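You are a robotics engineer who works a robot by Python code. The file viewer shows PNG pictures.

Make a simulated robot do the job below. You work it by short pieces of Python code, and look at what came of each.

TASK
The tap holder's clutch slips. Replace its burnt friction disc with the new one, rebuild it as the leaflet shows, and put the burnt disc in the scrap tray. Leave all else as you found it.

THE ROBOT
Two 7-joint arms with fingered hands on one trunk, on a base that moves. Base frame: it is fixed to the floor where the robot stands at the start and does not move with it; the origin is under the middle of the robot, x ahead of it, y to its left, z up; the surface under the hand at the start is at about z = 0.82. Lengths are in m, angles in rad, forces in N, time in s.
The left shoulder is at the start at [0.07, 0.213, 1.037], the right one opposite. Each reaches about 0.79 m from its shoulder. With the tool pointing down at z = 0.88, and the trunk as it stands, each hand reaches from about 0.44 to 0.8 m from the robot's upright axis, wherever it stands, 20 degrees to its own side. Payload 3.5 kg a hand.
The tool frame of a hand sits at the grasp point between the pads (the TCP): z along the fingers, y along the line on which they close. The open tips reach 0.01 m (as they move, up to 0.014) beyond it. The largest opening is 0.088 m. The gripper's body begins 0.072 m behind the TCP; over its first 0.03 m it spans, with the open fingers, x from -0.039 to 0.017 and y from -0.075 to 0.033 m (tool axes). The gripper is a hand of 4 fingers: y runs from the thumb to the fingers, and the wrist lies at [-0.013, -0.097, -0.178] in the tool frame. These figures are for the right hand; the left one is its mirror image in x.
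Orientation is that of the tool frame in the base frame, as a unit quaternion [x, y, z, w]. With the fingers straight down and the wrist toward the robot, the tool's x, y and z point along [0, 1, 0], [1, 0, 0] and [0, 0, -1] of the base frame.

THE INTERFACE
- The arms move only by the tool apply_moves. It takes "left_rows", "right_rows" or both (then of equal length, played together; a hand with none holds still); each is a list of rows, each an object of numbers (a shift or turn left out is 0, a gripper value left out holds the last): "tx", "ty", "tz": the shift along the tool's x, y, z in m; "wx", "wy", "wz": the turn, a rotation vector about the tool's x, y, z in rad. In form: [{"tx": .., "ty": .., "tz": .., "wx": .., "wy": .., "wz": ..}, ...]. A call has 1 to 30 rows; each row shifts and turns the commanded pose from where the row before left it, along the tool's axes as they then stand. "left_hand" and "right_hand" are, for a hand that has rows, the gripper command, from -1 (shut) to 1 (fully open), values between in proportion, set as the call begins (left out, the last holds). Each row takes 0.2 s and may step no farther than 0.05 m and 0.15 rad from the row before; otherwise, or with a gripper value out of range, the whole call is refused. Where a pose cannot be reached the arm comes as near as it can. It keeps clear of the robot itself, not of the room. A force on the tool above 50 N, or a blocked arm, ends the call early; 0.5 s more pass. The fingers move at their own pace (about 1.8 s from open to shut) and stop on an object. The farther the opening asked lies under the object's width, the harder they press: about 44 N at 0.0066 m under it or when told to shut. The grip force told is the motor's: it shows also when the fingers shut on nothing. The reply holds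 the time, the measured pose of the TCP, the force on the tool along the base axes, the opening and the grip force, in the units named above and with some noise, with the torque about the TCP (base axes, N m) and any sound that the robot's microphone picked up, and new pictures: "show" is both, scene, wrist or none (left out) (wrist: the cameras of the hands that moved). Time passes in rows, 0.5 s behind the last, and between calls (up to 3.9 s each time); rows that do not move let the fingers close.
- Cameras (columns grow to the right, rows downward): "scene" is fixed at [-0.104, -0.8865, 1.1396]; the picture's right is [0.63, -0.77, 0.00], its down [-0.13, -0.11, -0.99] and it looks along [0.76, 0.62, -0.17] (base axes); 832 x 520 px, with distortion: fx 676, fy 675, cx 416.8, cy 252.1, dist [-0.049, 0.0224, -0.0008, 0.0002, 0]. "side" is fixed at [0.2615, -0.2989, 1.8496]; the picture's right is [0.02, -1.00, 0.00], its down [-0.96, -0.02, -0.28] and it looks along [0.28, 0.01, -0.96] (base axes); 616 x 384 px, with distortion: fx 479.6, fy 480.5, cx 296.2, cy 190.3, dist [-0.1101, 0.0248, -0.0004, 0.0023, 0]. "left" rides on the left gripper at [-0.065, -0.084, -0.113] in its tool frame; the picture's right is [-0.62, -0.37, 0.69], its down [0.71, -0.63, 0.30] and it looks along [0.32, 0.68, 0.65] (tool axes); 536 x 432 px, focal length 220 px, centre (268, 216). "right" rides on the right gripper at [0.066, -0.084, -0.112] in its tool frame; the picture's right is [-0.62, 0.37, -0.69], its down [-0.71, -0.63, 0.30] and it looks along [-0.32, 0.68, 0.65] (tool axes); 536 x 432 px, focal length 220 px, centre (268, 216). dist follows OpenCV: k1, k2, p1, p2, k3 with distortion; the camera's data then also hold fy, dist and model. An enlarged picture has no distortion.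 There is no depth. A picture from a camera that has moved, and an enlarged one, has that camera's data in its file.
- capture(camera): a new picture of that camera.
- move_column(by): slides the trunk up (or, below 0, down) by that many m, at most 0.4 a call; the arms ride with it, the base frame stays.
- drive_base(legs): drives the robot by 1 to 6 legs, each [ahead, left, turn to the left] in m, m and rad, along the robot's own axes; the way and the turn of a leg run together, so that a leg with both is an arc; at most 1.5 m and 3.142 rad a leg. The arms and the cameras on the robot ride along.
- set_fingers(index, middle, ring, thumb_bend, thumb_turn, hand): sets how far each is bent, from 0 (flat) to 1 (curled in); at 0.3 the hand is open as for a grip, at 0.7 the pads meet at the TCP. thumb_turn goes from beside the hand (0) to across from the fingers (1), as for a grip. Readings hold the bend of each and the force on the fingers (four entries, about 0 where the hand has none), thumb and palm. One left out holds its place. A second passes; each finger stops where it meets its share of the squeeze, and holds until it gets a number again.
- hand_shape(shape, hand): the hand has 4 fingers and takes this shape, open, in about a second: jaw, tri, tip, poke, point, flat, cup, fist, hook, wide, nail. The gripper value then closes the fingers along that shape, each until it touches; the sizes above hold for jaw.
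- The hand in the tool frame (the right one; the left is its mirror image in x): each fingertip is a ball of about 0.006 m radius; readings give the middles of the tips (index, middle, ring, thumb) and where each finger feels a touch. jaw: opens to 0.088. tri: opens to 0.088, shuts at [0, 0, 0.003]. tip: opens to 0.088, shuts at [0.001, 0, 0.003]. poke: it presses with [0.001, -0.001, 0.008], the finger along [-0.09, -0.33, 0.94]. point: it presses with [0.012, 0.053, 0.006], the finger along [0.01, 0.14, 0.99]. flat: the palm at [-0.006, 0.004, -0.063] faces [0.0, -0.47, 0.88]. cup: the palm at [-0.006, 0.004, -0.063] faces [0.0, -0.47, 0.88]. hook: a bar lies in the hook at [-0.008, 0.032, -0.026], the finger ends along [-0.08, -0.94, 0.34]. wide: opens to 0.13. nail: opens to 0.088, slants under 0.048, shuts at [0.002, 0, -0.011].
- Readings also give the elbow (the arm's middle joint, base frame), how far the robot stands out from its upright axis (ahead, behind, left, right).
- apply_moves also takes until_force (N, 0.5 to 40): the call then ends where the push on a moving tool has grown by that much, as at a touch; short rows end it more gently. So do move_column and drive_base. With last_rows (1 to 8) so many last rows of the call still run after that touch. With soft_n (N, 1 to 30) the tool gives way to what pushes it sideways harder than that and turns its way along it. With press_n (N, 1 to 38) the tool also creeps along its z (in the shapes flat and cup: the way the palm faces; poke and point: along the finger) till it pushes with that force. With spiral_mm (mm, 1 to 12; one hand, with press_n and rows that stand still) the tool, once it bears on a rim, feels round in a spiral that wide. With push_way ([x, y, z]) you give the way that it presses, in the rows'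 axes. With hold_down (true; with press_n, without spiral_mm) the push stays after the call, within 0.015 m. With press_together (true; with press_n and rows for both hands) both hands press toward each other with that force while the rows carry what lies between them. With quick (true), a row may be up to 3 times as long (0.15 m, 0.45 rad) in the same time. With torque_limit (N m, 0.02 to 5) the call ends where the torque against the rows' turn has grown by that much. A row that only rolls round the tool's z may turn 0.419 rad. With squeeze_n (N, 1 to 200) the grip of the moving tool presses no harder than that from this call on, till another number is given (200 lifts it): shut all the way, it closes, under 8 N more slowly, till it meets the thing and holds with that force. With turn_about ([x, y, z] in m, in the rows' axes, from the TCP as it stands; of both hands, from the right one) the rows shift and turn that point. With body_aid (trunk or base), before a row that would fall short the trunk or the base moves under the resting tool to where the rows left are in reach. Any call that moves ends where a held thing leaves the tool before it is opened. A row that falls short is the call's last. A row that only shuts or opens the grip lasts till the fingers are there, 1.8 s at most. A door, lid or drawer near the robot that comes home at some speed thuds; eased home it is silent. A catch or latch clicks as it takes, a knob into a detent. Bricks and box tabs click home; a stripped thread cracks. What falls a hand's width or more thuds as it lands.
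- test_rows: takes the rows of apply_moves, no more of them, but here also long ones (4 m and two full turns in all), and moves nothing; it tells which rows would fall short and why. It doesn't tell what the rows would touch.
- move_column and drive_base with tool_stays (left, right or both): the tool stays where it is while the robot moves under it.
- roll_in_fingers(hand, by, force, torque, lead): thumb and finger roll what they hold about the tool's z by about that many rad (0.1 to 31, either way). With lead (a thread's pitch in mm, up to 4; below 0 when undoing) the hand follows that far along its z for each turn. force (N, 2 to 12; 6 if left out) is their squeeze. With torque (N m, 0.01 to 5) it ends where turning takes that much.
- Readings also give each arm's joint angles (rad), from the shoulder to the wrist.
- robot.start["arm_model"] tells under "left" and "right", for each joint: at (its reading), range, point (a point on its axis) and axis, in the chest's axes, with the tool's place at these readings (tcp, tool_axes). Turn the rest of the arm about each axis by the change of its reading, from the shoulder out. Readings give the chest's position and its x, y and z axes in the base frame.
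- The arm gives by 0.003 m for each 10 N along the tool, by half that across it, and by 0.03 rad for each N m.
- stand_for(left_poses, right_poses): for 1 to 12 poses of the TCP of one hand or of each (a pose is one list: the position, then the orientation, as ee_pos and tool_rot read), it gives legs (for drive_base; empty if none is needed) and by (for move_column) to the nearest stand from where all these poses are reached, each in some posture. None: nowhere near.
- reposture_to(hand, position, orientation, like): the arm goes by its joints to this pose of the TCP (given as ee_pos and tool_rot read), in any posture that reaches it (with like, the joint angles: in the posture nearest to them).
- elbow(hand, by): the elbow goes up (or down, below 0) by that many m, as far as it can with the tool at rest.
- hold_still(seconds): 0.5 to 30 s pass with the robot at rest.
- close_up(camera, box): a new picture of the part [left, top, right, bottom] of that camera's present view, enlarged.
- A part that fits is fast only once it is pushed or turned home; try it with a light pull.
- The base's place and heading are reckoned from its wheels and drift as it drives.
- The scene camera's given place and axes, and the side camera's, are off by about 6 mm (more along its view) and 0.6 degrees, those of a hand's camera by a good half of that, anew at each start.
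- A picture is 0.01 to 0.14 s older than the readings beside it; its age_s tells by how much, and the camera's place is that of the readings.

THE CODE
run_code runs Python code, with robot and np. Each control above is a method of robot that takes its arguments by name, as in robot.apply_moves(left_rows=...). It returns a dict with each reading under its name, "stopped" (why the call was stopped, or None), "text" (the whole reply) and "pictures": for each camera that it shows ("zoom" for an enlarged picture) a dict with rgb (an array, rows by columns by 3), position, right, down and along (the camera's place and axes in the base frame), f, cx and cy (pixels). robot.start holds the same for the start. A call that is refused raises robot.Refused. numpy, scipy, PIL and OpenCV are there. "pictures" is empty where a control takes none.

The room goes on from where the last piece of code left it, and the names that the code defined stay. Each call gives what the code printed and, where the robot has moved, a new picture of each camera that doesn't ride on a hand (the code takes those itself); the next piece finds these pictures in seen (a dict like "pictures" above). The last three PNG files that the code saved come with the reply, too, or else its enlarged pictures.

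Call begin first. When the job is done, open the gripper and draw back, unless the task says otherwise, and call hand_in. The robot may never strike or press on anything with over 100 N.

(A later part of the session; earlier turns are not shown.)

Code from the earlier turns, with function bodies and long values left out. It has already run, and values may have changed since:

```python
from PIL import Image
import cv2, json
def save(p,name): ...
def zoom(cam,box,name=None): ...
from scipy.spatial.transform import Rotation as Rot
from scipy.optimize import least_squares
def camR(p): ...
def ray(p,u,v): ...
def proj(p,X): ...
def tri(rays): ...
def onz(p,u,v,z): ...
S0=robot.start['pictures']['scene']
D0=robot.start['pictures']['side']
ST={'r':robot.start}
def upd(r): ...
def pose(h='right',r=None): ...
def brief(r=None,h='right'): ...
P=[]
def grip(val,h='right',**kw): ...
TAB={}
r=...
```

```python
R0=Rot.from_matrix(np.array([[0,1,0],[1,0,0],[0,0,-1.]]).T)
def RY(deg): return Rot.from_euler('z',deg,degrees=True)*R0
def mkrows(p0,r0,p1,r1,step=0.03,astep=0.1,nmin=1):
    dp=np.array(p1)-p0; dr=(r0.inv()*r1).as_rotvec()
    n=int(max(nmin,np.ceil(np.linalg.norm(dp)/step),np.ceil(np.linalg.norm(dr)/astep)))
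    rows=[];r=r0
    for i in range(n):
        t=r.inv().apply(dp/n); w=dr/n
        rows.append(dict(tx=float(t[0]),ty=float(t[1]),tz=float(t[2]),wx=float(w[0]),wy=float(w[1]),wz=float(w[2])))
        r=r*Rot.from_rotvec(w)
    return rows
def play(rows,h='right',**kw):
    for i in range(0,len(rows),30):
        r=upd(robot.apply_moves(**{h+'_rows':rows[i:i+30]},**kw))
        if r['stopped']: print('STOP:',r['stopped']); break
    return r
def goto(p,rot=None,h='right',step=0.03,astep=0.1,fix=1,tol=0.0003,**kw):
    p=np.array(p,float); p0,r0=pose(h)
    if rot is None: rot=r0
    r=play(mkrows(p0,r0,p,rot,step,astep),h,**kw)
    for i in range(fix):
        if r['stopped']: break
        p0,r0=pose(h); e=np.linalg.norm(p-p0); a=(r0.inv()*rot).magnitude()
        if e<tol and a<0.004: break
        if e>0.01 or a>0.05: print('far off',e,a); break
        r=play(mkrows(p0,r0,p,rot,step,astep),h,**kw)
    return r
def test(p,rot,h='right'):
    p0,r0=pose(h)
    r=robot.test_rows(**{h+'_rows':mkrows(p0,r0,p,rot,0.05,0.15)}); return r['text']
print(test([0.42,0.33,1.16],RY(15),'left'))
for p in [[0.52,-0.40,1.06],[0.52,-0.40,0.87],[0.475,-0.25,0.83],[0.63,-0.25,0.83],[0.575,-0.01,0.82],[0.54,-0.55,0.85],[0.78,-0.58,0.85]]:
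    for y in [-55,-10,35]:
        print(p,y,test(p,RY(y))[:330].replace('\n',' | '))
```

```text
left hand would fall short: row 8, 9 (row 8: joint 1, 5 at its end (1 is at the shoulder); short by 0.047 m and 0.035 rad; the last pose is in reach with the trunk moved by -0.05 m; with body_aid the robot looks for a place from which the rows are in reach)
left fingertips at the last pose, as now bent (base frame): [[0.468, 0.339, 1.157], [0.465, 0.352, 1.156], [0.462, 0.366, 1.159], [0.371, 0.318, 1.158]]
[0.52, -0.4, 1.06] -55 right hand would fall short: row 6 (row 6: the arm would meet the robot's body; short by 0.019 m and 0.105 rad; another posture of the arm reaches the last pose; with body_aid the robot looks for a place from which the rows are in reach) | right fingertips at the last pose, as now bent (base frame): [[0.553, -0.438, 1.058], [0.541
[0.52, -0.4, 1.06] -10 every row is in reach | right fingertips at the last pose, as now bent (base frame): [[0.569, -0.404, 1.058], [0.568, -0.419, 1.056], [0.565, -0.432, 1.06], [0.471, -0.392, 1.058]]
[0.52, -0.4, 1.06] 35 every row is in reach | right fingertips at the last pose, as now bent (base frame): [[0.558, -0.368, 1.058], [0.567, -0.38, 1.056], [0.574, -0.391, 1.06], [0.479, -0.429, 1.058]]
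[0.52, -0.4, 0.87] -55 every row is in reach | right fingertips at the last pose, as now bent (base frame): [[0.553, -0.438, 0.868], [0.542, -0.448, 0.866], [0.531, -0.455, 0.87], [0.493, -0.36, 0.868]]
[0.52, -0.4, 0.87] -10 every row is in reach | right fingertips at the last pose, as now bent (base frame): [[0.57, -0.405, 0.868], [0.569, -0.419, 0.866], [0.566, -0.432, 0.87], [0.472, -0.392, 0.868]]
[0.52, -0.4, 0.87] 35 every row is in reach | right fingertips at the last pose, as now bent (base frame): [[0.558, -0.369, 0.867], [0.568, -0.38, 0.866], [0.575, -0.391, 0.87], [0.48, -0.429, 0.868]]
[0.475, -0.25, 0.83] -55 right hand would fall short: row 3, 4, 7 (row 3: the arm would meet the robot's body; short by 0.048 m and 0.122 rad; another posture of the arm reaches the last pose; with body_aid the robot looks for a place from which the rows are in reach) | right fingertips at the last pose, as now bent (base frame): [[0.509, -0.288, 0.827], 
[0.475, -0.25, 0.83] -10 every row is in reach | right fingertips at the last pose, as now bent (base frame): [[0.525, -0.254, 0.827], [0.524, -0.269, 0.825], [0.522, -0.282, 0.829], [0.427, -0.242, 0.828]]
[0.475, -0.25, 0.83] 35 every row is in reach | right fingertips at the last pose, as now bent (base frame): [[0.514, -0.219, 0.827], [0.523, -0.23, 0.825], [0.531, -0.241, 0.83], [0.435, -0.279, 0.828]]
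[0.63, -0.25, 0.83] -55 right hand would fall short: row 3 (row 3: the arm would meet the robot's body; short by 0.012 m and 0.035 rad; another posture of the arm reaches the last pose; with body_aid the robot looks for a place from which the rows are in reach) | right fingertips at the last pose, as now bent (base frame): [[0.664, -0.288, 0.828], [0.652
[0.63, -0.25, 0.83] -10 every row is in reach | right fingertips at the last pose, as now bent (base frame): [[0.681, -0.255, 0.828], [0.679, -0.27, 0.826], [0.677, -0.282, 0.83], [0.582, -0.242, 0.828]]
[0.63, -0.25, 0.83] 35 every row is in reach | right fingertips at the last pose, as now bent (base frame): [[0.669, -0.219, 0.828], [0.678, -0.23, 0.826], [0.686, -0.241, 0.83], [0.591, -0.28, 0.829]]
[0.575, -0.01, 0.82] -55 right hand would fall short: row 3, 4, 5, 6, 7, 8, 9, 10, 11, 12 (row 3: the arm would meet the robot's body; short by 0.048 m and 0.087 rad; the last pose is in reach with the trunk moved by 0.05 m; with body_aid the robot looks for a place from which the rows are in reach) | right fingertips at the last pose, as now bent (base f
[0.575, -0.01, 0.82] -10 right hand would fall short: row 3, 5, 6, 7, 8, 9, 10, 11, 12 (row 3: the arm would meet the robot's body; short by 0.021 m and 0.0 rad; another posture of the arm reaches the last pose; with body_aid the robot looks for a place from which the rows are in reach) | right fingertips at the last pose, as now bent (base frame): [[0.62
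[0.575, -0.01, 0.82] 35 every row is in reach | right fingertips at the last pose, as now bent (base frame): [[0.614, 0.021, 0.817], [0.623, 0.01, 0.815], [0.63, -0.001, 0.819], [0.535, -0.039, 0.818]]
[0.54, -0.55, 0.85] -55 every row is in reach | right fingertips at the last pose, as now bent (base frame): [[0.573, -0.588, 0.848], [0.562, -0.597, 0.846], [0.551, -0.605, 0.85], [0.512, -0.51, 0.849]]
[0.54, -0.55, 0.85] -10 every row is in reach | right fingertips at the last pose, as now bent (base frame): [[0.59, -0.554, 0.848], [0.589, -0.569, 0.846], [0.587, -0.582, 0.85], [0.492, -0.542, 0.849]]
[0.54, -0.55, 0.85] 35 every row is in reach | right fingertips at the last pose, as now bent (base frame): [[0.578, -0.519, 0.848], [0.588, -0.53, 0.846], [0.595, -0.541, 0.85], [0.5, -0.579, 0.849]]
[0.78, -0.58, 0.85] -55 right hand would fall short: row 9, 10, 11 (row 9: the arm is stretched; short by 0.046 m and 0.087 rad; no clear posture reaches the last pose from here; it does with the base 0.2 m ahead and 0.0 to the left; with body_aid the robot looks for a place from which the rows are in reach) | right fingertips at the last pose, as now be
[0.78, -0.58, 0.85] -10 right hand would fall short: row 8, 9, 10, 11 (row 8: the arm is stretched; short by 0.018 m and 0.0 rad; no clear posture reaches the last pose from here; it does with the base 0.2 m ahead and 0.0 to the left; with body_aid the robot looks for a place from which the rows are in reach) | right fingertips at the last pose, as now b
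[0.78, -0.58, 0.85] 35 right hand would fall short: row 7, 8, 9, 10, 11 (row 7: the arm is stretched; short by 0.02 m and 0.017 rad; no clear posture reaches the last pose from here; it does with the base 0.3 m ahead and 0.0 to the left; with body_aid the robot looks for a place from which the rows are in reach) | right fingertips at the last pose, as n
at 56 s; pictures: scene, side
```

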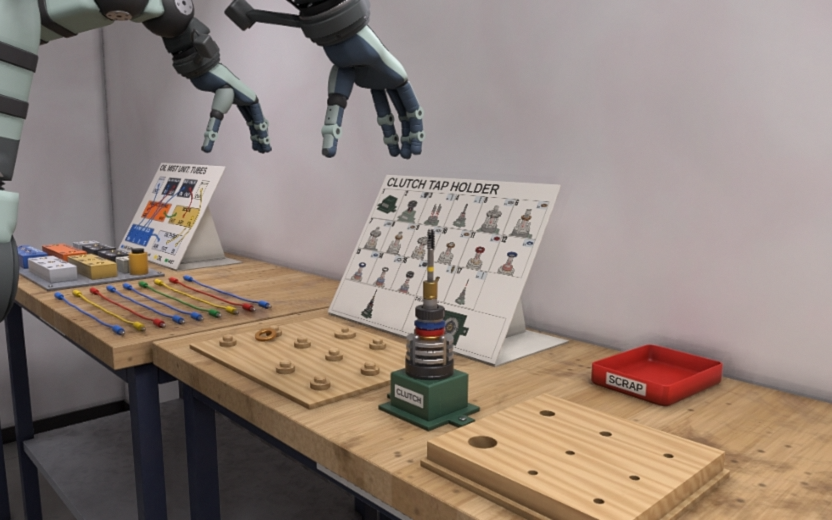

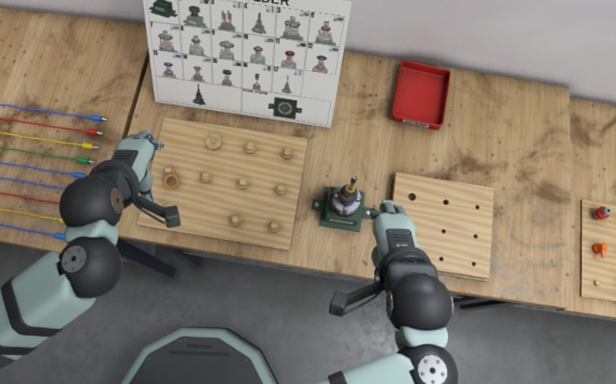

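```python
print(test([0.48,0.30,1.10],RY(0),'left'))
r=goto([0.48,0.30,1.10],RY(0),'left'); brief(h='left'); print(r['chest position'])
for p in [[0.52,-0.40,1.06],[0.475,-0.25,0.83],[0.63,-0.25,0.83],[0.575,-0.01,0.82]]:
    for y in [-55,-10]:
        print(p,y,test(p,RY(y)).split('\n')[0])
```

```text
every row is in reach
left fingertips at the last pose, as now bent (base frame): [[0.529, 0.296, 1.097], [0.53, 0.31, 1.096], [0.53, 0.324, 1.099], [0.43, 0.301, 1.098]]
t=60.6 stop=None pos=[0.4795 0.2995 1.0987] F=[0.6, 0.0, -0.6] T=[0.0, -0.02, 0.03] gap=0.0874 gf=0.0 ff=[0.0, 0.0, 0.0, 0.0, 0.0, 0.0]
[0.0027, 0.001, 1.0359]
[0.52, -0.4, 1.06] -55 right hand would fall short: row 6 (row 6: the arm would meet the robot's body; short by 0.023 m and 0.14 rad; another posture of the arm reaches the last pose; with body_aid the robot looks for a place from which the rows are in reach)
[0.52, -0.4, 1.06] -10 every row is in reach
[0.475, -0.25, 0.83] -55 right hand would fall short: row 3, 4, 7 (row 3: the arm would meet the robot's body; short by 0.046 m and 0.122 rad; another posture of the arm reaches the last pose; with body_aid the robot looks for a place from which the rows are in reach)
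[0.475, -0.25, 0.83] -10 every row is in reach
[0.63, -0.25, 0.83] -55 right hand would fall short: row 3 (row 3: the arm would meet the robot's body; short by 0.011 m and 0.017 rad; another posture of the arm reaches the last pose; with body_aid the robot looks for a place from which the rows are in reach)
[0.63, -0.25, 0.83] -10 every row is in reach
[0.575, -0.01, 0.82] -55 right hand would fall short: row 3, 4, 5, 6, 7, 8, 9, 10, 11, 12 (row 3: the arm would meet the robot's body; short by 0.048 m and 0.087 rad; the last pose is in reach with the trunk moved by 0.05 m; with body_aid the robot looks for a place from which the rows are in reach)
[0.575, -0.01, 0.82] -10 right hand would fall short: row 3, 6, 7, 8, 9 (row 3: the arm would meet the robot's body; short by 0.024 m and 0.0 rad; another posture of the arm reaches the last pose; with body_aid the robot looks for a place from which the rows are in reach)
at 61 s; pictures: scene, side
```

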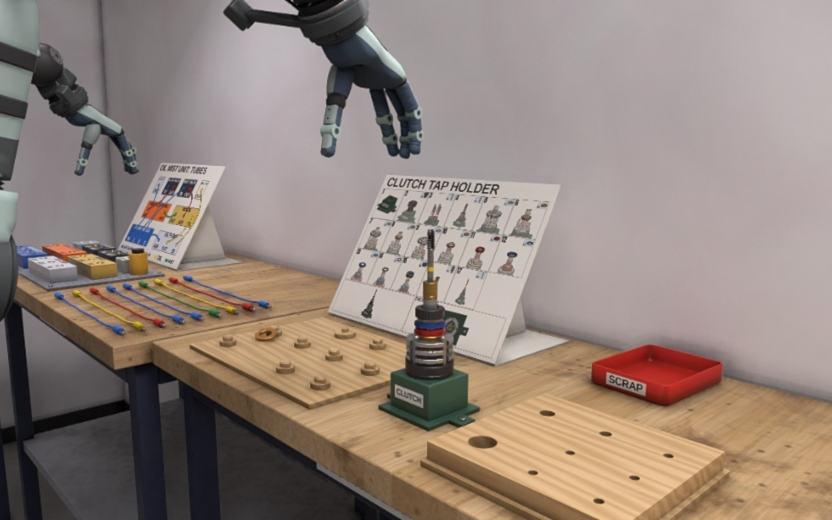

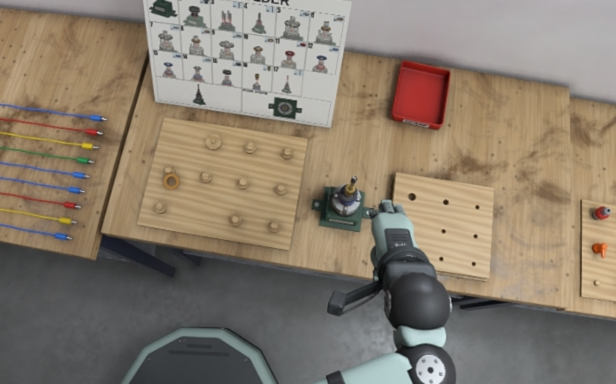

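```python
VIEWS=[]
def mosaic(cam='right',k=3):
    W,H=536,432
    base=robot.capture(camera=cam)['pictures'][cam]
    tiles=[]
    for j in range(k):
        for i in range(k):
            b=[int(round(i*W/k)),int(round(j*H/k)),int(round((i+1)*W/k)),int(round((j+1)*H/k))]
            tiles.append(zoom(cam,b))
    return base,tiles
def view(tag):
    r=upd(robot.hold_still(seconds=0.6))
    base,tiles=mosaic()
    VIEWS.append(dict(tag=tag,r=r,base=base,tiles=tiles)); return base
def safe_go(p,rot,h='right',**kw):
    t=test(p,rot,h).split('\n')[0]
    if 'every row' not in t: print('NOT',p,t); return None
    return goto(p,rot,h,**kw)
upd(robot.hand_shape(shape='tri',hand='right'))
view('start')
for p,y in [([0.45,-0.47,1.08],0),([0.50,-0.50,1.08],35),([0.53,-0.40,1.09],35)]:
    if safe_go(p,RY(y)): brief(); view(str(p)+str(y))
def sheet(ps,name,cols=3):
    ims=[np.asarray(p['rgb'] if isinstance(p,dict) else p) for p in ps]
    h=max(i.shape[0] for i in ims);w=max(i.shape[1] for i in ims)
    rows=(len(ims)+cols-1)//cols
    out=np.zeros((rows*h,cols*w,3),np.uint8)
    for n,i in enumerate(ims): out[n//cols*h:n//cols*h+i.shape[0],n%cols*w:n%cols*w+i.shape[1]]=i
    Image.fromarray(out).save(name)
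sheet([v['base'] for v in VIEWS],'z0.png',2)
print([(t['rgb'].shape,t['f'],t['cx'],t['cy']) for t in VIEWS[-1]['tiles']])
print(ST['r']['chest position'],ST['r']['right_joint angles'])
```

```text
t=65.2 stop=None pos=[ 0.4497 -0.4712  1.0798] F=[0.4, 0.3, -0.1] T=[0.02, -0.02, 0.0] gap=0.082 gf=0.1 ff=[0.0, 0.0, 0.1, 0.0, 0.0, 0.0]
t=69.9 stop=None pos=[ 0.501  -0.5003  1.0807] F=[0.0, 0.3, 0.4] T=[-0.01, 0.01, -0.01] gap=0.082 gf=0.0 ff=[0.0, 0.0, 0.0, 0.0, 0.1, 0.1]
t=73.0 stop=None pos=[ 0.5287 -0.4015  1.0895] F=[-0.3, -0.7, -1.4] T=[-0.01, -0.04, 0.01] gap=0.082 gf=0.1 ff=[0.0, 0.1, 0.0, 0.0, 0.1, 0.0]
[((432, 536, 3), 657.9, 802.5, 646.8), ((432, 536, 3), 659.1, 268.0, 648.0), ((432, 536, 3), 657.9, -266.5, 646.8), ((432, 536, 3), 657.9, 802.5, 216.0), ((432, 536, 3), 659.1, 268.0, 216.0), ((432, 536, 3), 657.9, -266.5, 216.0), ((432, 536, 3), 657.9, 802.5, -214.8), ((432, 536, 3), 659.1, 268.0, -216.0), ((432, 536, 3), 657.9, -266.5, -214.8)]
[0.003, 0.0012, 1.0361] [2.621, 0.463, -0.543, 0.942, -1.201, -0.977, -0.127]
at 74 s; pictures: scene, side, z0.png
```

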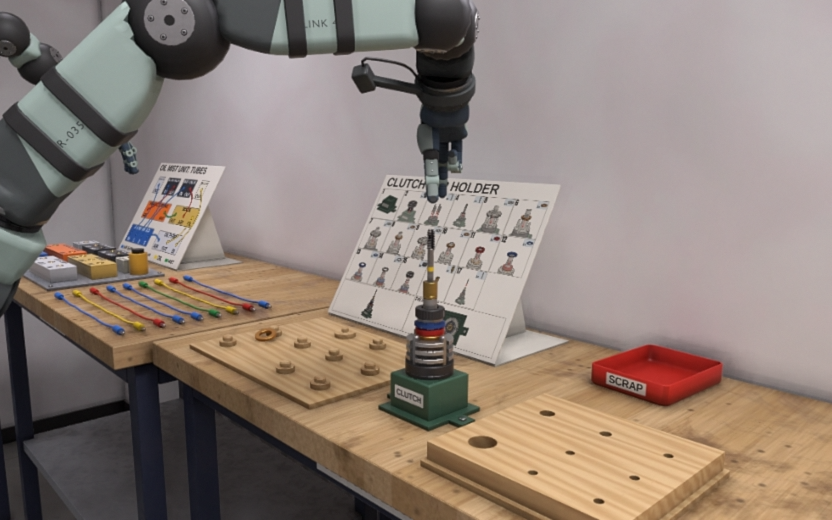

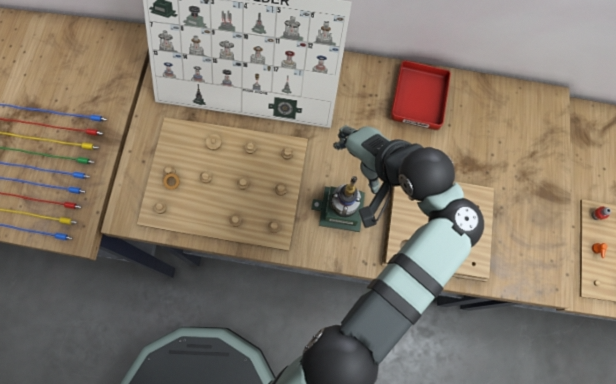

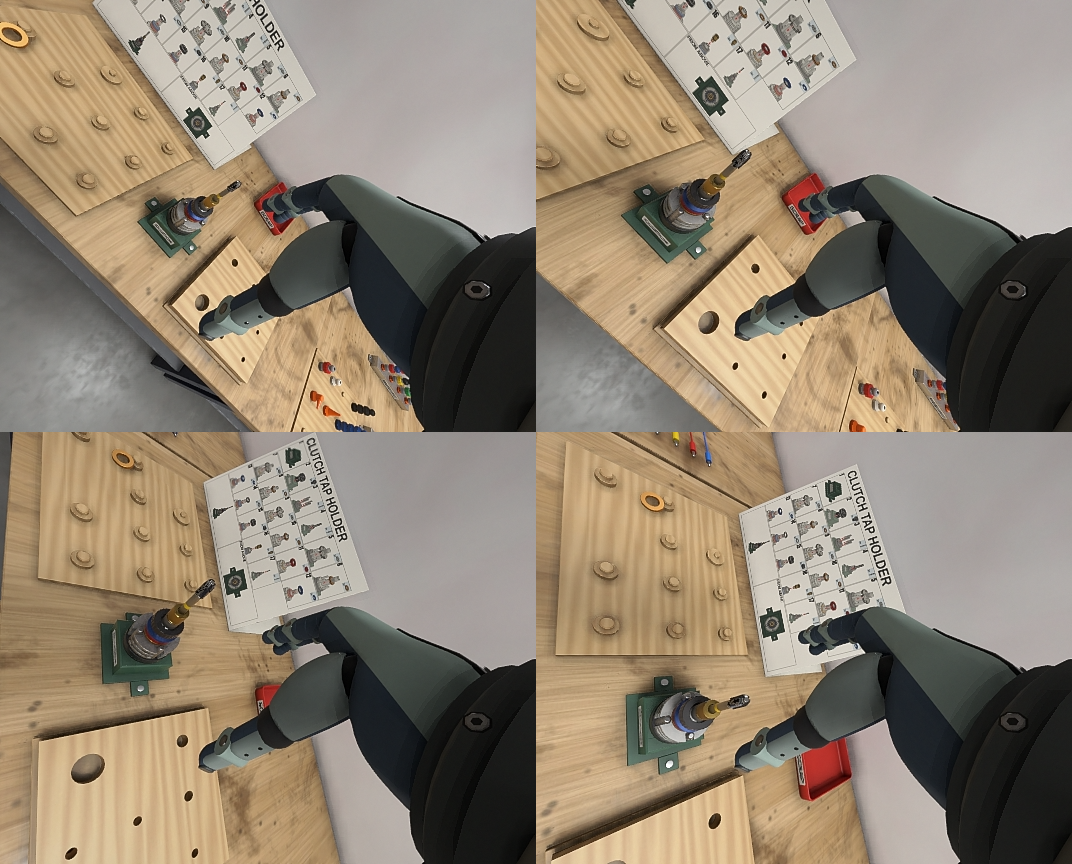

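```python
n0=len(VIEWS)
for p,y,v in [([0.54,-0.28,1.08],35,0),([0.55,-0.27,0.98],35,1),([0.55,-0.20,0.92],35,1),([0.56,-0.10,0.92],35,1),([0.56,-0.04,0.90],50,1),([0.55,-0.20,0.93],0,1),([0.54,-0.28,0.93],-20,1)]:
    if safe_go(p,RY(y)):
        brief()
        if v: view(str(p)+str(y)); brief()
    else: break
sheet([v['base'] for v in VIEWS[n0:]],'z0.png',3)
print(ST['r']['chest position'],ST['r']['right_joint angles'])
```

```text
t=78.6 stop=None pos=[ 0.5401 -0.2806  1.0781] F=[-0.6, -0.6, 0.0] T=[0.01, -0.01, 0.01] gap=0.082 gf=0.1 ff=[0.0, 0.0, 0.0, 0.0, 0.1, 0.0]
t=80.3 stop=None pos=[ 0.5495 -0.2702  0.9785] F=[0.8, -0.3, 0.4] T=[0.01, 0.0, 0.03] gap=0.082 gf=0.0 ff=[0.0, 0.0, 0.1, 0.0, 0.0, 0.0]
t=80.9 stop=None pos=[ 0.5494 -0.2702  0.9787] F=[0.1, 0.9, -0.2] T=[0.0, -0.04, 0.02] gap=0.082 gf=0.1 ff=[0.0, 0.0, 0.1, 0.0, 0.1, 0.0]
t=83.3 stop=None pos=[ 0.5498 -0.2005  0.921 ] F=[-0.8, 0.5, -0.2] T=[-0.02, -0.01, -0.02] gap=0.082 gf=0.1 ff=[0.0, 0.1, 0.0, 0.1, 0.1, 0.0]
t=83.9 stop=None pos=[ 0.5497 -0.2006  0.921 ] F=[0.2, 0.1, -0.3] T=[0.01, -0.02, -0.03] gap=0.082 gf=0.1 ff=[0.0, 0.1, 0.0, 0.0, 0.1, 0.0]
t=85.7 stop=None pos=[ 0.5598 -0.0996  0.9179] F=[-0.6, 0.3, -0.8] T=[0.02, -0.01, -0.01] gap=0.082 gf=0.0 ff=[0.0, 0.0, 0.0, 0.1, 0.0, 0.0]
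t=86.3 stop=None pos=[ 0.56   -0.0997  0.9181] F=[0.4, -0.1, -0.3] T=[0.06, 0.01, 0.0] gap=0.082 gf=0.1 ff=[0.1, 0.0, 0.1, 0.0, 0.1, 0.0]
t=87.9 stop=None pos=[ 0.5602 -0.0412  0.9008] F=[0.9, 0.1, -0.4] T=[-0.02, -0.02, -0.02] gap=0.082 gf=0.0 ff=[0.0, 0.1, 0.1, 0.1, 0.0, 0.0]
t=88.5 stop=None pos=[ 0.5601 -0.0412  0.9009] F=[-0.1, 0.0, 0.1] T=[0.02, 0.02, 0.06] gap=0.082 gf=0.0 ff=[0.1, 0.0, 0.1, 0.1, 0.0, 0.1]
t=92.1 stop=None pos=[ 0.5509 -0.2007  0.9309] F=[-0.8, 1.0, -0.6] T=[-0.02, -0.03, 0.0] gap=0.082 gf=0.0 ff=[0.0, 0.0, 0.1, 0.0, 0.1, 0.0]
t=92.7 stop=None pos=[ 0.5509 -0.2007  0.9308] F=[0.0, 0.8, -0.8] T=[0.02, 0.0, 0.0] gap=0.082 gf=0.2 ff=[0.0, 0.0, 0.0, 0.0, 0.0, 0.0]
t=94.6 stop=None pos=[ 0.5407 -0.28    0.931 ] F=[-0.4, 0.2, 0.1] T=[0.02, 0.01, 0.01] gap=0.082 gf=0.1 ff=[0.1, 0.0, 0.0, 0.0, 0.1, 0.0]
t=95.2 stop=None pos=[ 0.5413 -0.2798  0.9305] F=[-0.6, 0.0, 0.9] T=[-0.03, 0.0, 0.02] gap=0.082 gf=0.1 ff=[0.0, 0.1, 0.0, 0.0, 0.0, 0.0]
[0.0025, 0.0006, 1.0372] [2.691, -0.147, -0.278, 1.939, -0.105, -0.147, 0.293]
at 95 s; pictures: scene, side, z0.png
```

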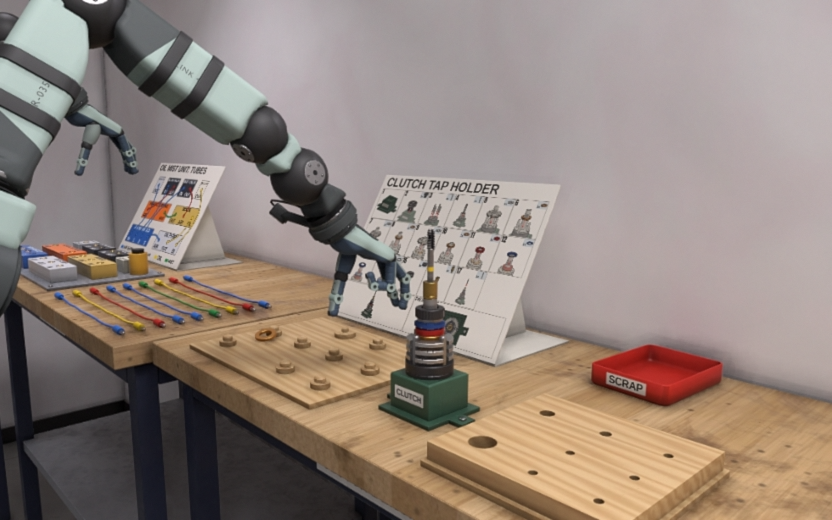

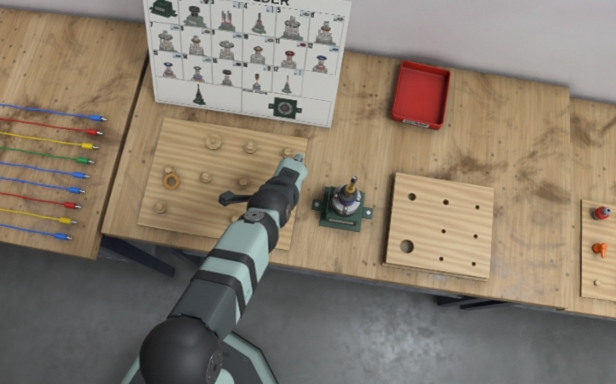

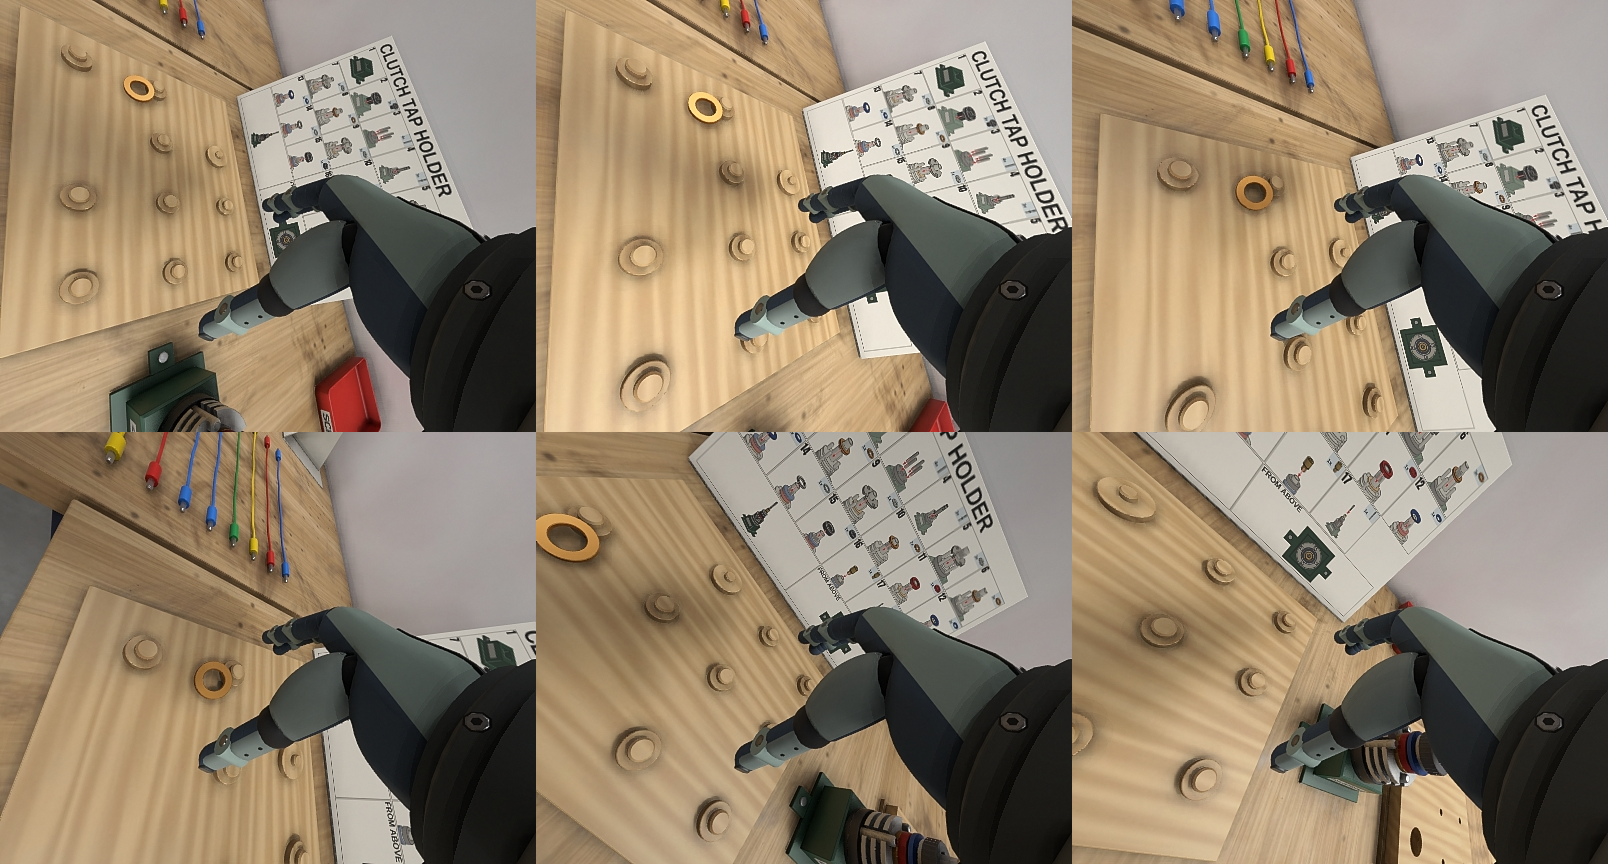

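```python
sift=cv2.SIFT_create(nfeatures=1500,contrastThreshold=0.02)
# hand mask in base image coords
HM=np.zeros((432,536),np.uint8)
cv2.fillPoly(HM,[np.array([[255,200],[300,170],[360,168],[490,225],[536,215],[536,432],[405,432],[400,360],[345,300],[280,320],[205,348],[190,320],[250,275],[270,240]])],255)
def feats(tiles,mask=True):
    XY=[];DE=[]
    for t in tiles:
        g=cv2.cvtColor(np.asarray(t['rgb']),cv2.COLOR_RGB2GRAY)
        k,d=sift.detectAndCompute(g,None)
        if d is None: continue
        uv=np.array([q.pt for q in k])+0.5-0.25
        xy=(uv-[t['cx'],t['cy']])/t['f']
        ok=np.ones(len(xy),bool)
        if mask:
            b=np.clip((xy*219.7+[268,216]).astype(int),0,[535,431]); ok=HM[b[:,1],b[:,0]]==0
        XY.append(xy[ok]);DE.append(d[ok])
    D=np.vstack(DE); D=np.sqrt(D/(D.sum(1,keepdims=True)+1e-9)).astype(np.float32)
    return np.vstack(XY),D
CAMS=[]
for v in VIEWS:
    xy,d=feats(v['tiles']); CAMS.append(dict(kind='right',o=np.array(v['base']['position']),R=camR(v['base']),xy=xy,d=d))
def ftiles(cam,W,H,nx,ny,x0=0,y0=0):
    return [zoom(cam,[int(x0+i*W/nx),int(y0+j*H/ny),int(x0+(i+1)*W/nx),int(y0+(j+1)*H/ny)]) for j in range(ny) for i in range(nx)]
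goto([0.50,-0.28,1.09],RY(0)); goto([0.42,-0.50,1.12],RY(0))
ST_scene=ftiles('scene',624,390,3,3,150,130); ST_side=ftiles('side',462,288,3,3,90,0)
for k,T in (('scene',ST_scene),('side',ST_side)):
    xy,d=feats(T,False); CAMS.append(dict(kind=k,o=np.array(T[0]['position']),R=camR(T[0]),xy=xy,d=d))
print([len(c['xy']) for c in CAMS])
bf=cv2.BFMatcher()
def dirs(c,idx): 
    d=np.c_[c['xy'][idx],np.ones(len(idx))]@c['R'].T; return d/np.linalg.norm(d,axis=1,keepdims=True)
def tri2(o1,d1,o2,d2):
    w=o1-o2; b=(d1*d2).sum(1); dd=d1@w if w.ndim==1 else (d1*w).sum(1); e=d2@w if w.ndim==1 else (d2*w).sum(1)
    den=1-b*b+1e-12; s=(b*e-dd)/den; t=(e-b*dd)/den
    A=o1+s[:,None]*d1;B=o2+t[:,None]*d2
    return (A+B)/2,np.linalg.norm(A-B,axis=1),s,t
M=[]
for i in range(len(CAMS)):
    for j in range(i+1,len(CAMS)):
        m=bf.knnMatch(CAMS[i]['d'],CAMS[j]['d'],k=2)
        m=[a for a,b in m if a.distance<0.72*b.distance]
        if len(m)<5: continue
        a=np.array([x.queryIdx for x in m]);b=np.array([x.trainIdx for x in m])
        X,e,s,t=tri2(CAMS[i]['o'],dirs(CAMS[i],a),CAMS[j]['o'],dirs(CAMS[j],b))
        ok=(e<0.02)&(s>0.08)&(t>0.08)&(X[:,2]>0.78)&(X[:,2]<1.12)&(X[:,0]<0.95)&(X[:,0]>0.3)
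        if ok.sum()>=5: M.append((i,j,a[ok],b[ok]))
print([(i,j,len(a)) for i,j,a,b in M])
```

```text
[2762, 2142, 1852, 1989, 1657, 1605, 1276, 1142, 1697, 1203, 4981, 3627]
[(0, 1, 603), (0, 2, 254), (0, 3, 220), (0, 4, 127), (0, 5, 74), (0, 6, 12), (0, 7, 6), (0, 8, 256), (0, 9, 101), (0, 10, 31), (0, 11, 371), (1, 2, 191), (1, 3, 145), (1, 4, 60), (1, 5, 7), (1, 6, 17), (1, 7, 13), (1, 8, 115), (1, 9, 154), (1, 10, 23), (1, 11, 260), (2, 3, 532), (2, 4, 242), (2, 5, 202), (2, 6, 85), (2, 7, 5), (2, 8, 206), (2, 9, 77), (2, 10, 84), (2, 11, 252), (3, 4, 379), (3, 5, 293), (3, 6, 143), (3, 7, 29), (3, 8, 168), (3, 9, 65), (3, 10, 63), (3, 11, 279), (4, 5, 457), (4, 6, 181), (4, 7, 38), (4, 8, 168), (4, 9, 28), (4, 10, 132), (4, 11, 123), (5, 6, 264), (5, 7, 56), (5, 8, 171), (5, 9, 19), (5, 10, 195), (5, 11, 75), (6, 7, 175), (6, 8, 24), (6, 9, 37), (6, 10, 105), (6, 11, 43), (7, 8, 20), (7, 9, 21), (7, 10, 24), (7, 11, 18), (8, 9, 127), (8, 10, 58), (8, 11, 308), (9, 10, 31), (9, 11, 118), (10, 11, 94)]
at 101 s; pictures: scene, side, 265_zoom.png, 266_zoom.png, 267_zoom.png
```

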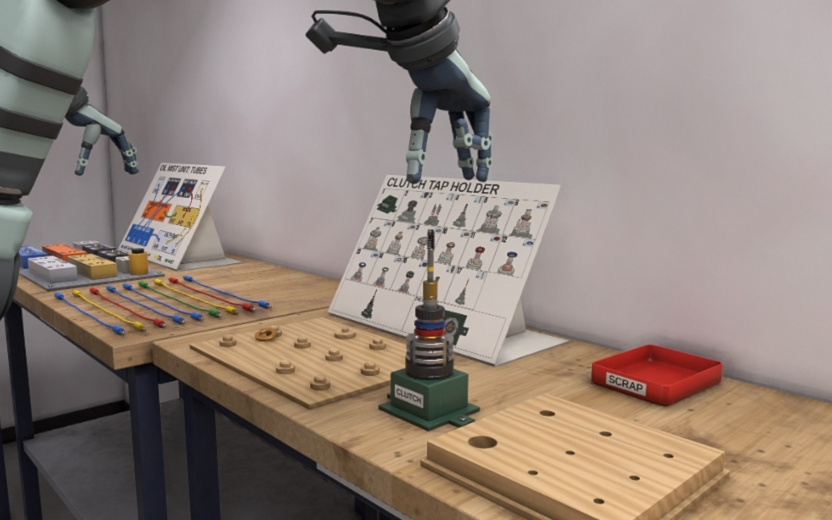

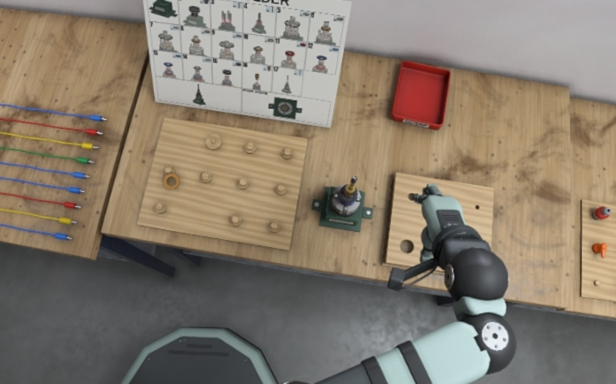

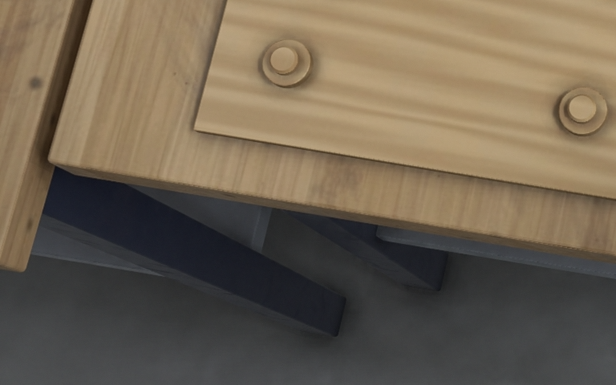

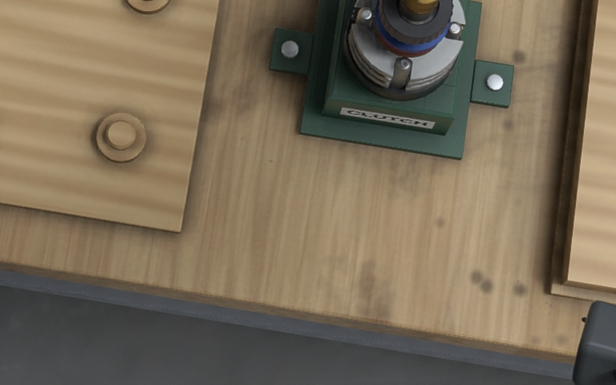

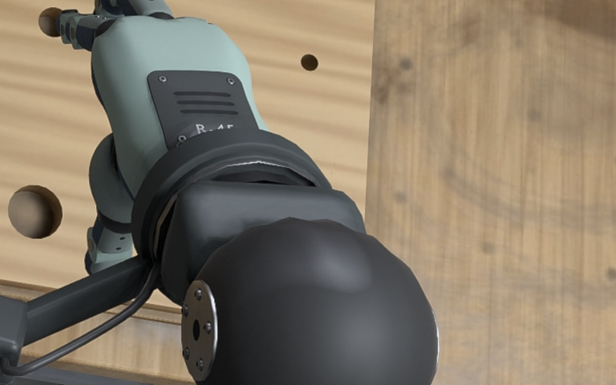

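```python
KI={'right':0,'scene':1,'side':2}
def camfix(c,x,per=None):
    q=x[KI[c['kind']]*6:KI[c['kind']]*6+6]
    if per is not None: q=q+per
    return dict(o=c['o']+c['R']@q[:3],R=c['R']@Rot.from_rotvec(q[3:]).as_matrix(),xy=c['xy'])
NV=len(VIEWS)
def resid(x,perview=False):
    C=[camfix(c,x,(x[18+6*i:24+6*i] if perview and c['kind']=='right' else None)) for i,c in enumerate(CAMS)]
    out=[]
    for i,j,a,b in M:
        d1=dirs(C[i],a);d2=dirs(C[j],b); w=C[i]['o']-C[j]['o']
        n=np.cross(d1,d2); t=w/np.linalg.norm(w)
        e=n@t
        # angular sampson
        g=np.sqrt((np.cross(t,d1)**2).sum(1)+(np.cross(t,d2)**2).sum(1))
        out.append(e/g*700)
    out.append(x[:18]/np.tile([.005,.005,.005,.01,.01,.01],3))
    if perview: out.append(x[18:]/np.tile([.0002]*3+[.0005]*3,NV)*2)
    return np.concatenate(out)
s=least_squares(resid,np.zeros(18),loss='soft_l1',f_scale=1.0,x_scale=0.001)
s=least_squares(resid,s.x,loss='cauchy',f_scale=0.5,x_scale=0.001)
print(s.x.reshape(3,6)); e=resid(s.x)[:-18]; print(np.median(abs(e)),np.mean(abs(e)<1), np.median(abs(resid(np.zeros(18)))))
XC=s.x.copy()
s2=least_squares(lambda x:resid(x,True),np.r_[s.x,np.zeros(6*NV)],loss='cauchy',f_scale=0.5,x_scale=0.001,max_nfev=25)
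print(s2.x.reshape(-1,6)*1000); e=resid(s2.x,True)[:-18-6*NV]; print(np.median(abs(e)),np.mean(abs(e)<1))
```

```text
[[ 0.0049 -0.0016 -0.0014 -0.0055  0.0054 -0.0068]
 [-0.0014 -0.0003 -0.0112  0.0174  0.0054 -0.0137]
 [-0.0024  0.0043 -0.0009  0.0077  0.0086 -0.0102]]
0.4843302802885595 0.7679922195807218 1.4140803679491323
[[  5.1489   0.8257   4.0026 -11.2293  -1.3582   0.445 ]
 [ -2.6253  -5.4715  -8.4133   7.6906  10.6179  -3.298 ]
 [  2.4695  -1.7648   3.5136   1.7086   5.1628  -2.0844]
 [ -0.0178  -0.8917   0.0062  -1.0971   0.0376  -0.5662]
 [ -0.983    0.0126  -0.9727   1.2503  -1.0949   0.081 ]
 [ -0.7716  -0.011   -0.0259   0.1024  -0.0296  -0.0059]
 [  0.0091  -0.3005   0.1302  -0.9895   1.0264  -0.4342]
 [ -0.6946   0.0904   0.0992   0.0121  -1.2121   2.0144]
 [  0.4301   0.0083  -0.0132  -0.725   -0.0135   0.0578]
 [ -0.1456  -1.1466   0.004   -0.0233  -0.0167   0.6204]
 [  0.0252  -0.0159  -0.0196   1.001    0.033   -0.1389]
 [ -0.1932  -1.894   -0.3491   0.4692   0.4607  -1.6193]
 [ -0.1336  -0.0023   0.3013  -0.0198   1.3903  -0.0063]]
0.100272029168298 0.9449967581586342
at 101 s; pictures: none, as the robot has not moved
```

```python
e=resid(s2.x,True)[:-18-6*NV]; k=0; M2=[]
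for i,j,a,b in M:
    ok=abs(e[k:k+len(a)])<0.6; k+=len(a)
    if ok.sum()>=5: M2.append((i,j,a[ok],b[ok]))
M_all=M; M=M2
def resid2(x):
    r=resid(x,True); n=18+6*NV
    e=r[:-n]/0.2; e=np.sign(e)*np.sqrt(2*(np.sqrt(1+e*e)-1))*0.5
    return np.r_[e,x[:18]/np.tile([.004,.004,.006,.01,.01,.01],3),x[18:]/np.tile([.0005]*3+[.0012]*3,NV)]
s3=least_squares(resid2,s2.x,x_scale=0.001,max_nfev=40)
print(s3.x.reshape(-1,6)*1000); e=resid(s3.x,True)[:-18-6*NV]; print(np.median(abs(e)))
cov=np.linalg.inv(s3.jac.T@s3.jac); print(np.sqrt(np.diag(cov))[:18].reshape(3,6)*1000)
for i in range(NV):
    print(VIEWS[i]['tag'],CAMS[i]['R']@s3.x[18+6*i:21+6*i]*1000,CAMS[i]['R']@s3.x[21+6*i:24+6*i]*1000, VIEWS[i]['r']['robot x, y, heading'],VIEWS[i]['r']['chest position'])
```

```text
[[ 2.9034  1.4     5.0158 -9.3194 -0.7218 -1.3088]
 [-0.7612 -1.8208 -7.5209  9.1439  8.1231 -5.3285]
 [ 2.3544 -0.8159  5.939   1.8043  5.1321 -4.4965]
 [ 0.1985 -0.1745  0.3408 -0.789   0.1614 -0.1393]
 [-0.6247  0.6689 -0.5931  1.9293 -1.0961  0.5347]
 [-0.1015  0.1185  0.3378 -0.073  -0.5425 -0.3119]
 [ 0.4128 -0.1684  0.3549 -1.1943  0.6785 -0.7838]
 [-0.4601  0.4278  0.1885  0.0577 -1.3338  1.6806]
 [ 0.5686  0.3798 -0.0124 -0.7611  0.0246 -0.169 ]
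 [-0.2353 -0.7669 -0.1691 -0.2773  0.1859  0.4417]
 [-0.0462  0.1416 -0.373   0.2566 -0.1214 -0.6105]
 [ 0.049  -1.0448 -0.3356  1.1472  0.5144 -1.1368]
 [ 0.2835  0.4399  0.2956 -0.4332  1.5211  0.4756]]
0.08630888886512826
[[1.9051 0.9372 1.8313 1.0853 0.8943 1.0591]
 [1.2648 2.709  1.1389 1.0484 1.2455 1.1518]
 [0.7831 1.3781 2.6877 1.2713 0.7867 1.1747]]
start [ 0.416  -0.1087 -0.0328] [-0.4883  0.4195 -0.5035] [0.0031, -0.0023, 0.002] [0.0028, 0.0008, 1.0359]
[0.45, -0.47, 1.08]0 [-1.055   0.1034 -0.2562] [ 1.7564 -0.5882  1.3337] [0.0031, -0.0023, 0.002] [0.0017, 0.0007, 1.0364]
[0.5, -0.5, 1.08]35 [ 0.1741 -0.0386 -0.3266] [-0.2243  0.495   0.3187] [0.0031, -0.0023, 0.002] [0.0028, -0.0016, 1.0358]
[0.53, -0.4, 1.09]35 [0.5539 0.0821 0.1061] [-1.4409 -0.3876 -0.5242] [0.0031, -0.0023, 0.002] [0.003, 0.0012, 1.0361]
[0.55, -0.27, 0.98]35 [-0.2066 -0.2453 -0.5722] [ 1.4318  1.4597 -0.6528] [0.0031, -0.0023, 0.002] [0.0032, 0.0007, 1.036]
[0.55, -0.2, 0.92]35 [ 0.3258 -0.5293  0.2852] [-0.6306  0.1802 -0.4222] [0.0031, -0.0023, 0.002] [0.0023, 0.0005, 1.035]
[0.56, -0.1, 0.92]35 [-0.1941  0.7751  0.1834] [ 0.1285 -0.0368 -0.5373] [0.0031, -0.0023, 0.002] [0.0022, 0.0008, 1.0354]
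[0.56, -0.04, 0.9]50 [-0.269  -0.2458  0.169 ] [-0.2526 -0.1095  0.6144] [0.0031, -0.0023, 0.002] [0.0028, 0.001, 1.0372]
[0.55, -0.2, 0.93]0 [0.446  0.8232 0.5745] [-0.6817 -0.7136  1.378 ] [0.0031, -0.0023, 0.002] [0.0026, 0.0007, 1.0372]
[0.54, -0.28, 0.93]-20 [-0.1719 -0.5608 -0.1312] [-1.0711 -0.644  -1.0796] [0.0031, -0.0023, 0.002] [0.0025, 0.0006, 1.0372]
at 101 s; pictures: none, as the robot has not moved
```

```python
XF=s3.x.copy()
CF=[camfix(c,XF,(XF[18+6*i:24+6*i] if c['kind']=='right' else None)) for i,c in enumerate(CAMS)]
par={}
def find(a):
    while par.setdefault(a,a)!=a:
        par[a]=par[par[a]]; a=par[a]
    return a
for i,j,a,b in M:
    for p_,q_ in zip(a,b): par[find((i,int(p_)))]=find((j,int(q_)))
tr={}
for k in list(par): tr.setdefault(find(k),[]).append(k)
MAPX=[];MAPD=[];MAPI=[]
for obs in tr.values():
    if len({o[0] for o in obs})<2: continue
    rs=[(CF[i]['o'],dirs(CF[i],[k])[0]) for i,k in obs]
    D=np.array([r[1] for r in rs])
    if (D@D.T).min()>np.cos(np.radians(10)): continue
    X,_=tri(rs); err=[np.linalg.norm(np.cross(X-o,d))/np.linalg.norm(X-o)*700 for o,d in rs]
    if max(err)>0.6 or not(0.78<X[2]<1.12): continue
    if np.hypot(X[0]-0.52,X[1]+0.40)<0.035 and X[2]>0.86: continue
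    for i,k in obs: MAPD.append(CAMS[i]['d'][k]);MAPI.append(len(MAPX))
    MAPX.append(X)
MAPX=np.array(MAPX);MAPD=np.array(MAPD);MAPI=np.array(MAPI);print(len(MAPX))
tz=MAPX[(MAPX[:,2]<0.83),2]; print(np.histogram(tz,bins=np.arange(0.795,0.832,0.001)))
def fixpic(p,kind):
    q=XF[KI[kind]*6:KI[kind]*6+6]; R=camR(p); o=np.array(p['position'])+R@q[:3]; R=R@Rot.from_rotvec(q[3:]).as_matrix()
    return withpose(p,o,R)
def withpose(p,o,R):
    p=dict(p); p['position']=o; p['right'],p['down'],p['along']=R.T; return p
# nominal mount
Ts=[]
for v in VIEWS:
    p,r=pose('right',v['r']); Ts.append(np.r_[r.inv().apply(np.array(v['base']['position'])-p),(r.inv()*Rot.from_matrix(camR(v['base']))).as_rotvec()])
Ts=np.array(Ts); print(Ts.mean(0),Ts.std(0))
Rm=Rot.from_rotvec(Ts.mean(0)[3:]); HE_t=Ts.mean(0)[:3]+Rm.apply(XF[:3]); HE_R=Rm*Rot.from_rotvec(XF[3:6])
print(HE_t)
def locate(tiles=None,verbose=True):
    if tiles is None:
        tiles=[zoom('right',b) for b in ([0,0,179,144],[179,0,357,144],[0,144,179,288],[179,144,357,288],[0,288,179,432],[179,288,357,432],[357,0,536,144])]
    xy,d=feats(tiles); p=fixpic(tiles[0],'right'); o0=np.array(p['position']);Rc=camR(p)
    c=(MAPX-o0)@Rc; pr=c[:,:2]/c[:,2:]
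    from scipy.spatial import cKDTree
    T=cKDTree(xy); A=[];B=[]
    vis=np.where((c[:,2]>0.05)&(abs(pr[:,0])<1.25)&(abs(pr[:,1])<1))[0]
    nb=T.query_ball_point(pr[vis],0.02)
    for k,n in zip(vis,nb):
        if not n: continue
        dd=MAPD[MAPI==k]@d[n].T; m=dd.max(0); j=m.argmax()
        if m[j]>0.93: A.append(k);B.append(n[j])
    A=np.array(A);B=np.array(B)
    if len(A)<10:
        print('few matches',len(A)); return None
    def f(q):
        c=(MAPX[A]-o0-q[:3])@(Rot.from_rotvec(q[3:]).as_matrix()@Rc)
        return ((c[:,:2]/c[:,2:]-xy[B])*660).ravel()
    s=least_squares(f,np.zeros(6),loss='soft_l1',f_scale=1,x_scale=0.001)
    s=least_squares(f,s.x,loss='cauchy',f_scale=0.4,x_scale=0.001)
    e=np.linalg.norm(f(s.x).reshape(-1,2),axis=1)
    o=o0+s.x[:3]; R=Rot.from_rotvec(s.x[3:])*Rot.from_matrix(Rc)
    rt=R*HE_R.inv(); pt=o-rt.apply(HE_t)
    if verbose: print('loc n',len(A),'in',(e<0.8).sum(),'tcp',pt,'rot',np.degrees((rt*R0.inv()).as_euler('xyz')).round(2),'read',ST['r']['right_ee_pos'])
    return dict(o=o,R=R.as_matrix(),p=pt,r=rt,n=int((e<0.8).sum()))
L=locate()
for i in range(3):
    play([dict(ty=0.02)]); upd(robot.hold_still(seconds=0.5)); locate()
    play([dict(ty=-0.02)]); upd(robot.hold_still(seconds=0.5)); locate()
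for i in range(3):
    play([dict(tx=0.001)]); upd(robot.hold_still(seconds=0.5)); locate()
save(robot.capture(camera='right')['pictures']['right'],'z0.png')
```

```text
1817
(array([  0,   0,   0,   0,   0,   0,   0,   0,   0,   0,   0,   0,   0,   0,   0,   2,   1,   7,  32, 254,  66,  17,   6,   7,   1,   6,   6,   6,   4,   2,
         0,   8,   4,   1,   4,   0]), array([0.795, 0.796, 0.797, 0.798, 0.799, 0.8  , 0.801, 0.802, 0.803, 0.804, 0.805, 0.806, 0.807, 0.808, 0.809, 0.81 , 0.811, 0.812, 0.813, 0.814, 0.815,
       0.816, 0.817, 0.818, 0.819, 0.82 , 0.821, 0.822, 0.823, 0.824, 0.825, 0.826, 0.827, 0.828, 0.829, 0.83 , 0.831]))
[ 0.0655 -0.0848 -0.1121 -0.7846  0.7634  2.2419] [0.0007 0.001  0.0007 0.0024 0.0018 0.0018]
[ 0.0611 -0.0812 -0.1104]
loc n 427 in 371 tcp [ 0.4196 -0.4988  1.1192] rot [-0.21 -0.17  0.05] read [0.4204, -0.4986, 1.1188]
loc n 425 in 371 tcp [ 0.4389 -0.4986  1.1196] rot [-0.19 -0.19  0.01] read [0.4393, -0.498, 1.1193]
loc n 407 in 355 tcp [ 0.4192 -0.499   1.1192] rot [-0.21 -0.19  0.02] read [0.4203, -0.4974, 1.1191]
loc n 405 in 353 tcp [ 0.4395 -0.4987  1.1207] rot [-0.2  -0.17  0.01] read [0.4393, -0.4984, 1.1217]
loc n 430 in 369 tcp [ 0.4178 -0.4969  1.1205] rot [-0.21 -0.21  0.02] read [0.4176, -0.4962, 1.1207]
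loc n 430 in 368 tcp [ 0.4377 -0.4978  1.1197] rot [-0.2  -0.17  0.01] read [0.4373, -0.4974, 1.1201]
loc n 423 in 372 tcp [ 0.418  -0.4999  1.1204] rot [-0.2  -0.19  0.01] read [0.4181, -0.5007, 1.1203]
loc n 401 in 338 tcp [ 0.4183 -0.4975  1.12  ] rot [-0.2  -0.18  0.02] read [0.419, -0.4964, 1.12]
loc n 398 in 344 tcp [ 0.4183 -0.4963  1.1194] rot [-0.21 -0.18  0.02] read [0.4199, -0.4962, 1.1198]
loc n 454 in 394 tcp [ 0.4189 -0.4957  1.1198] rot [-0.21 -0.17  0.02] read [0.4191, -0.4953, 1.12]
at 111 s; pictures: scene, side, z0.png
```

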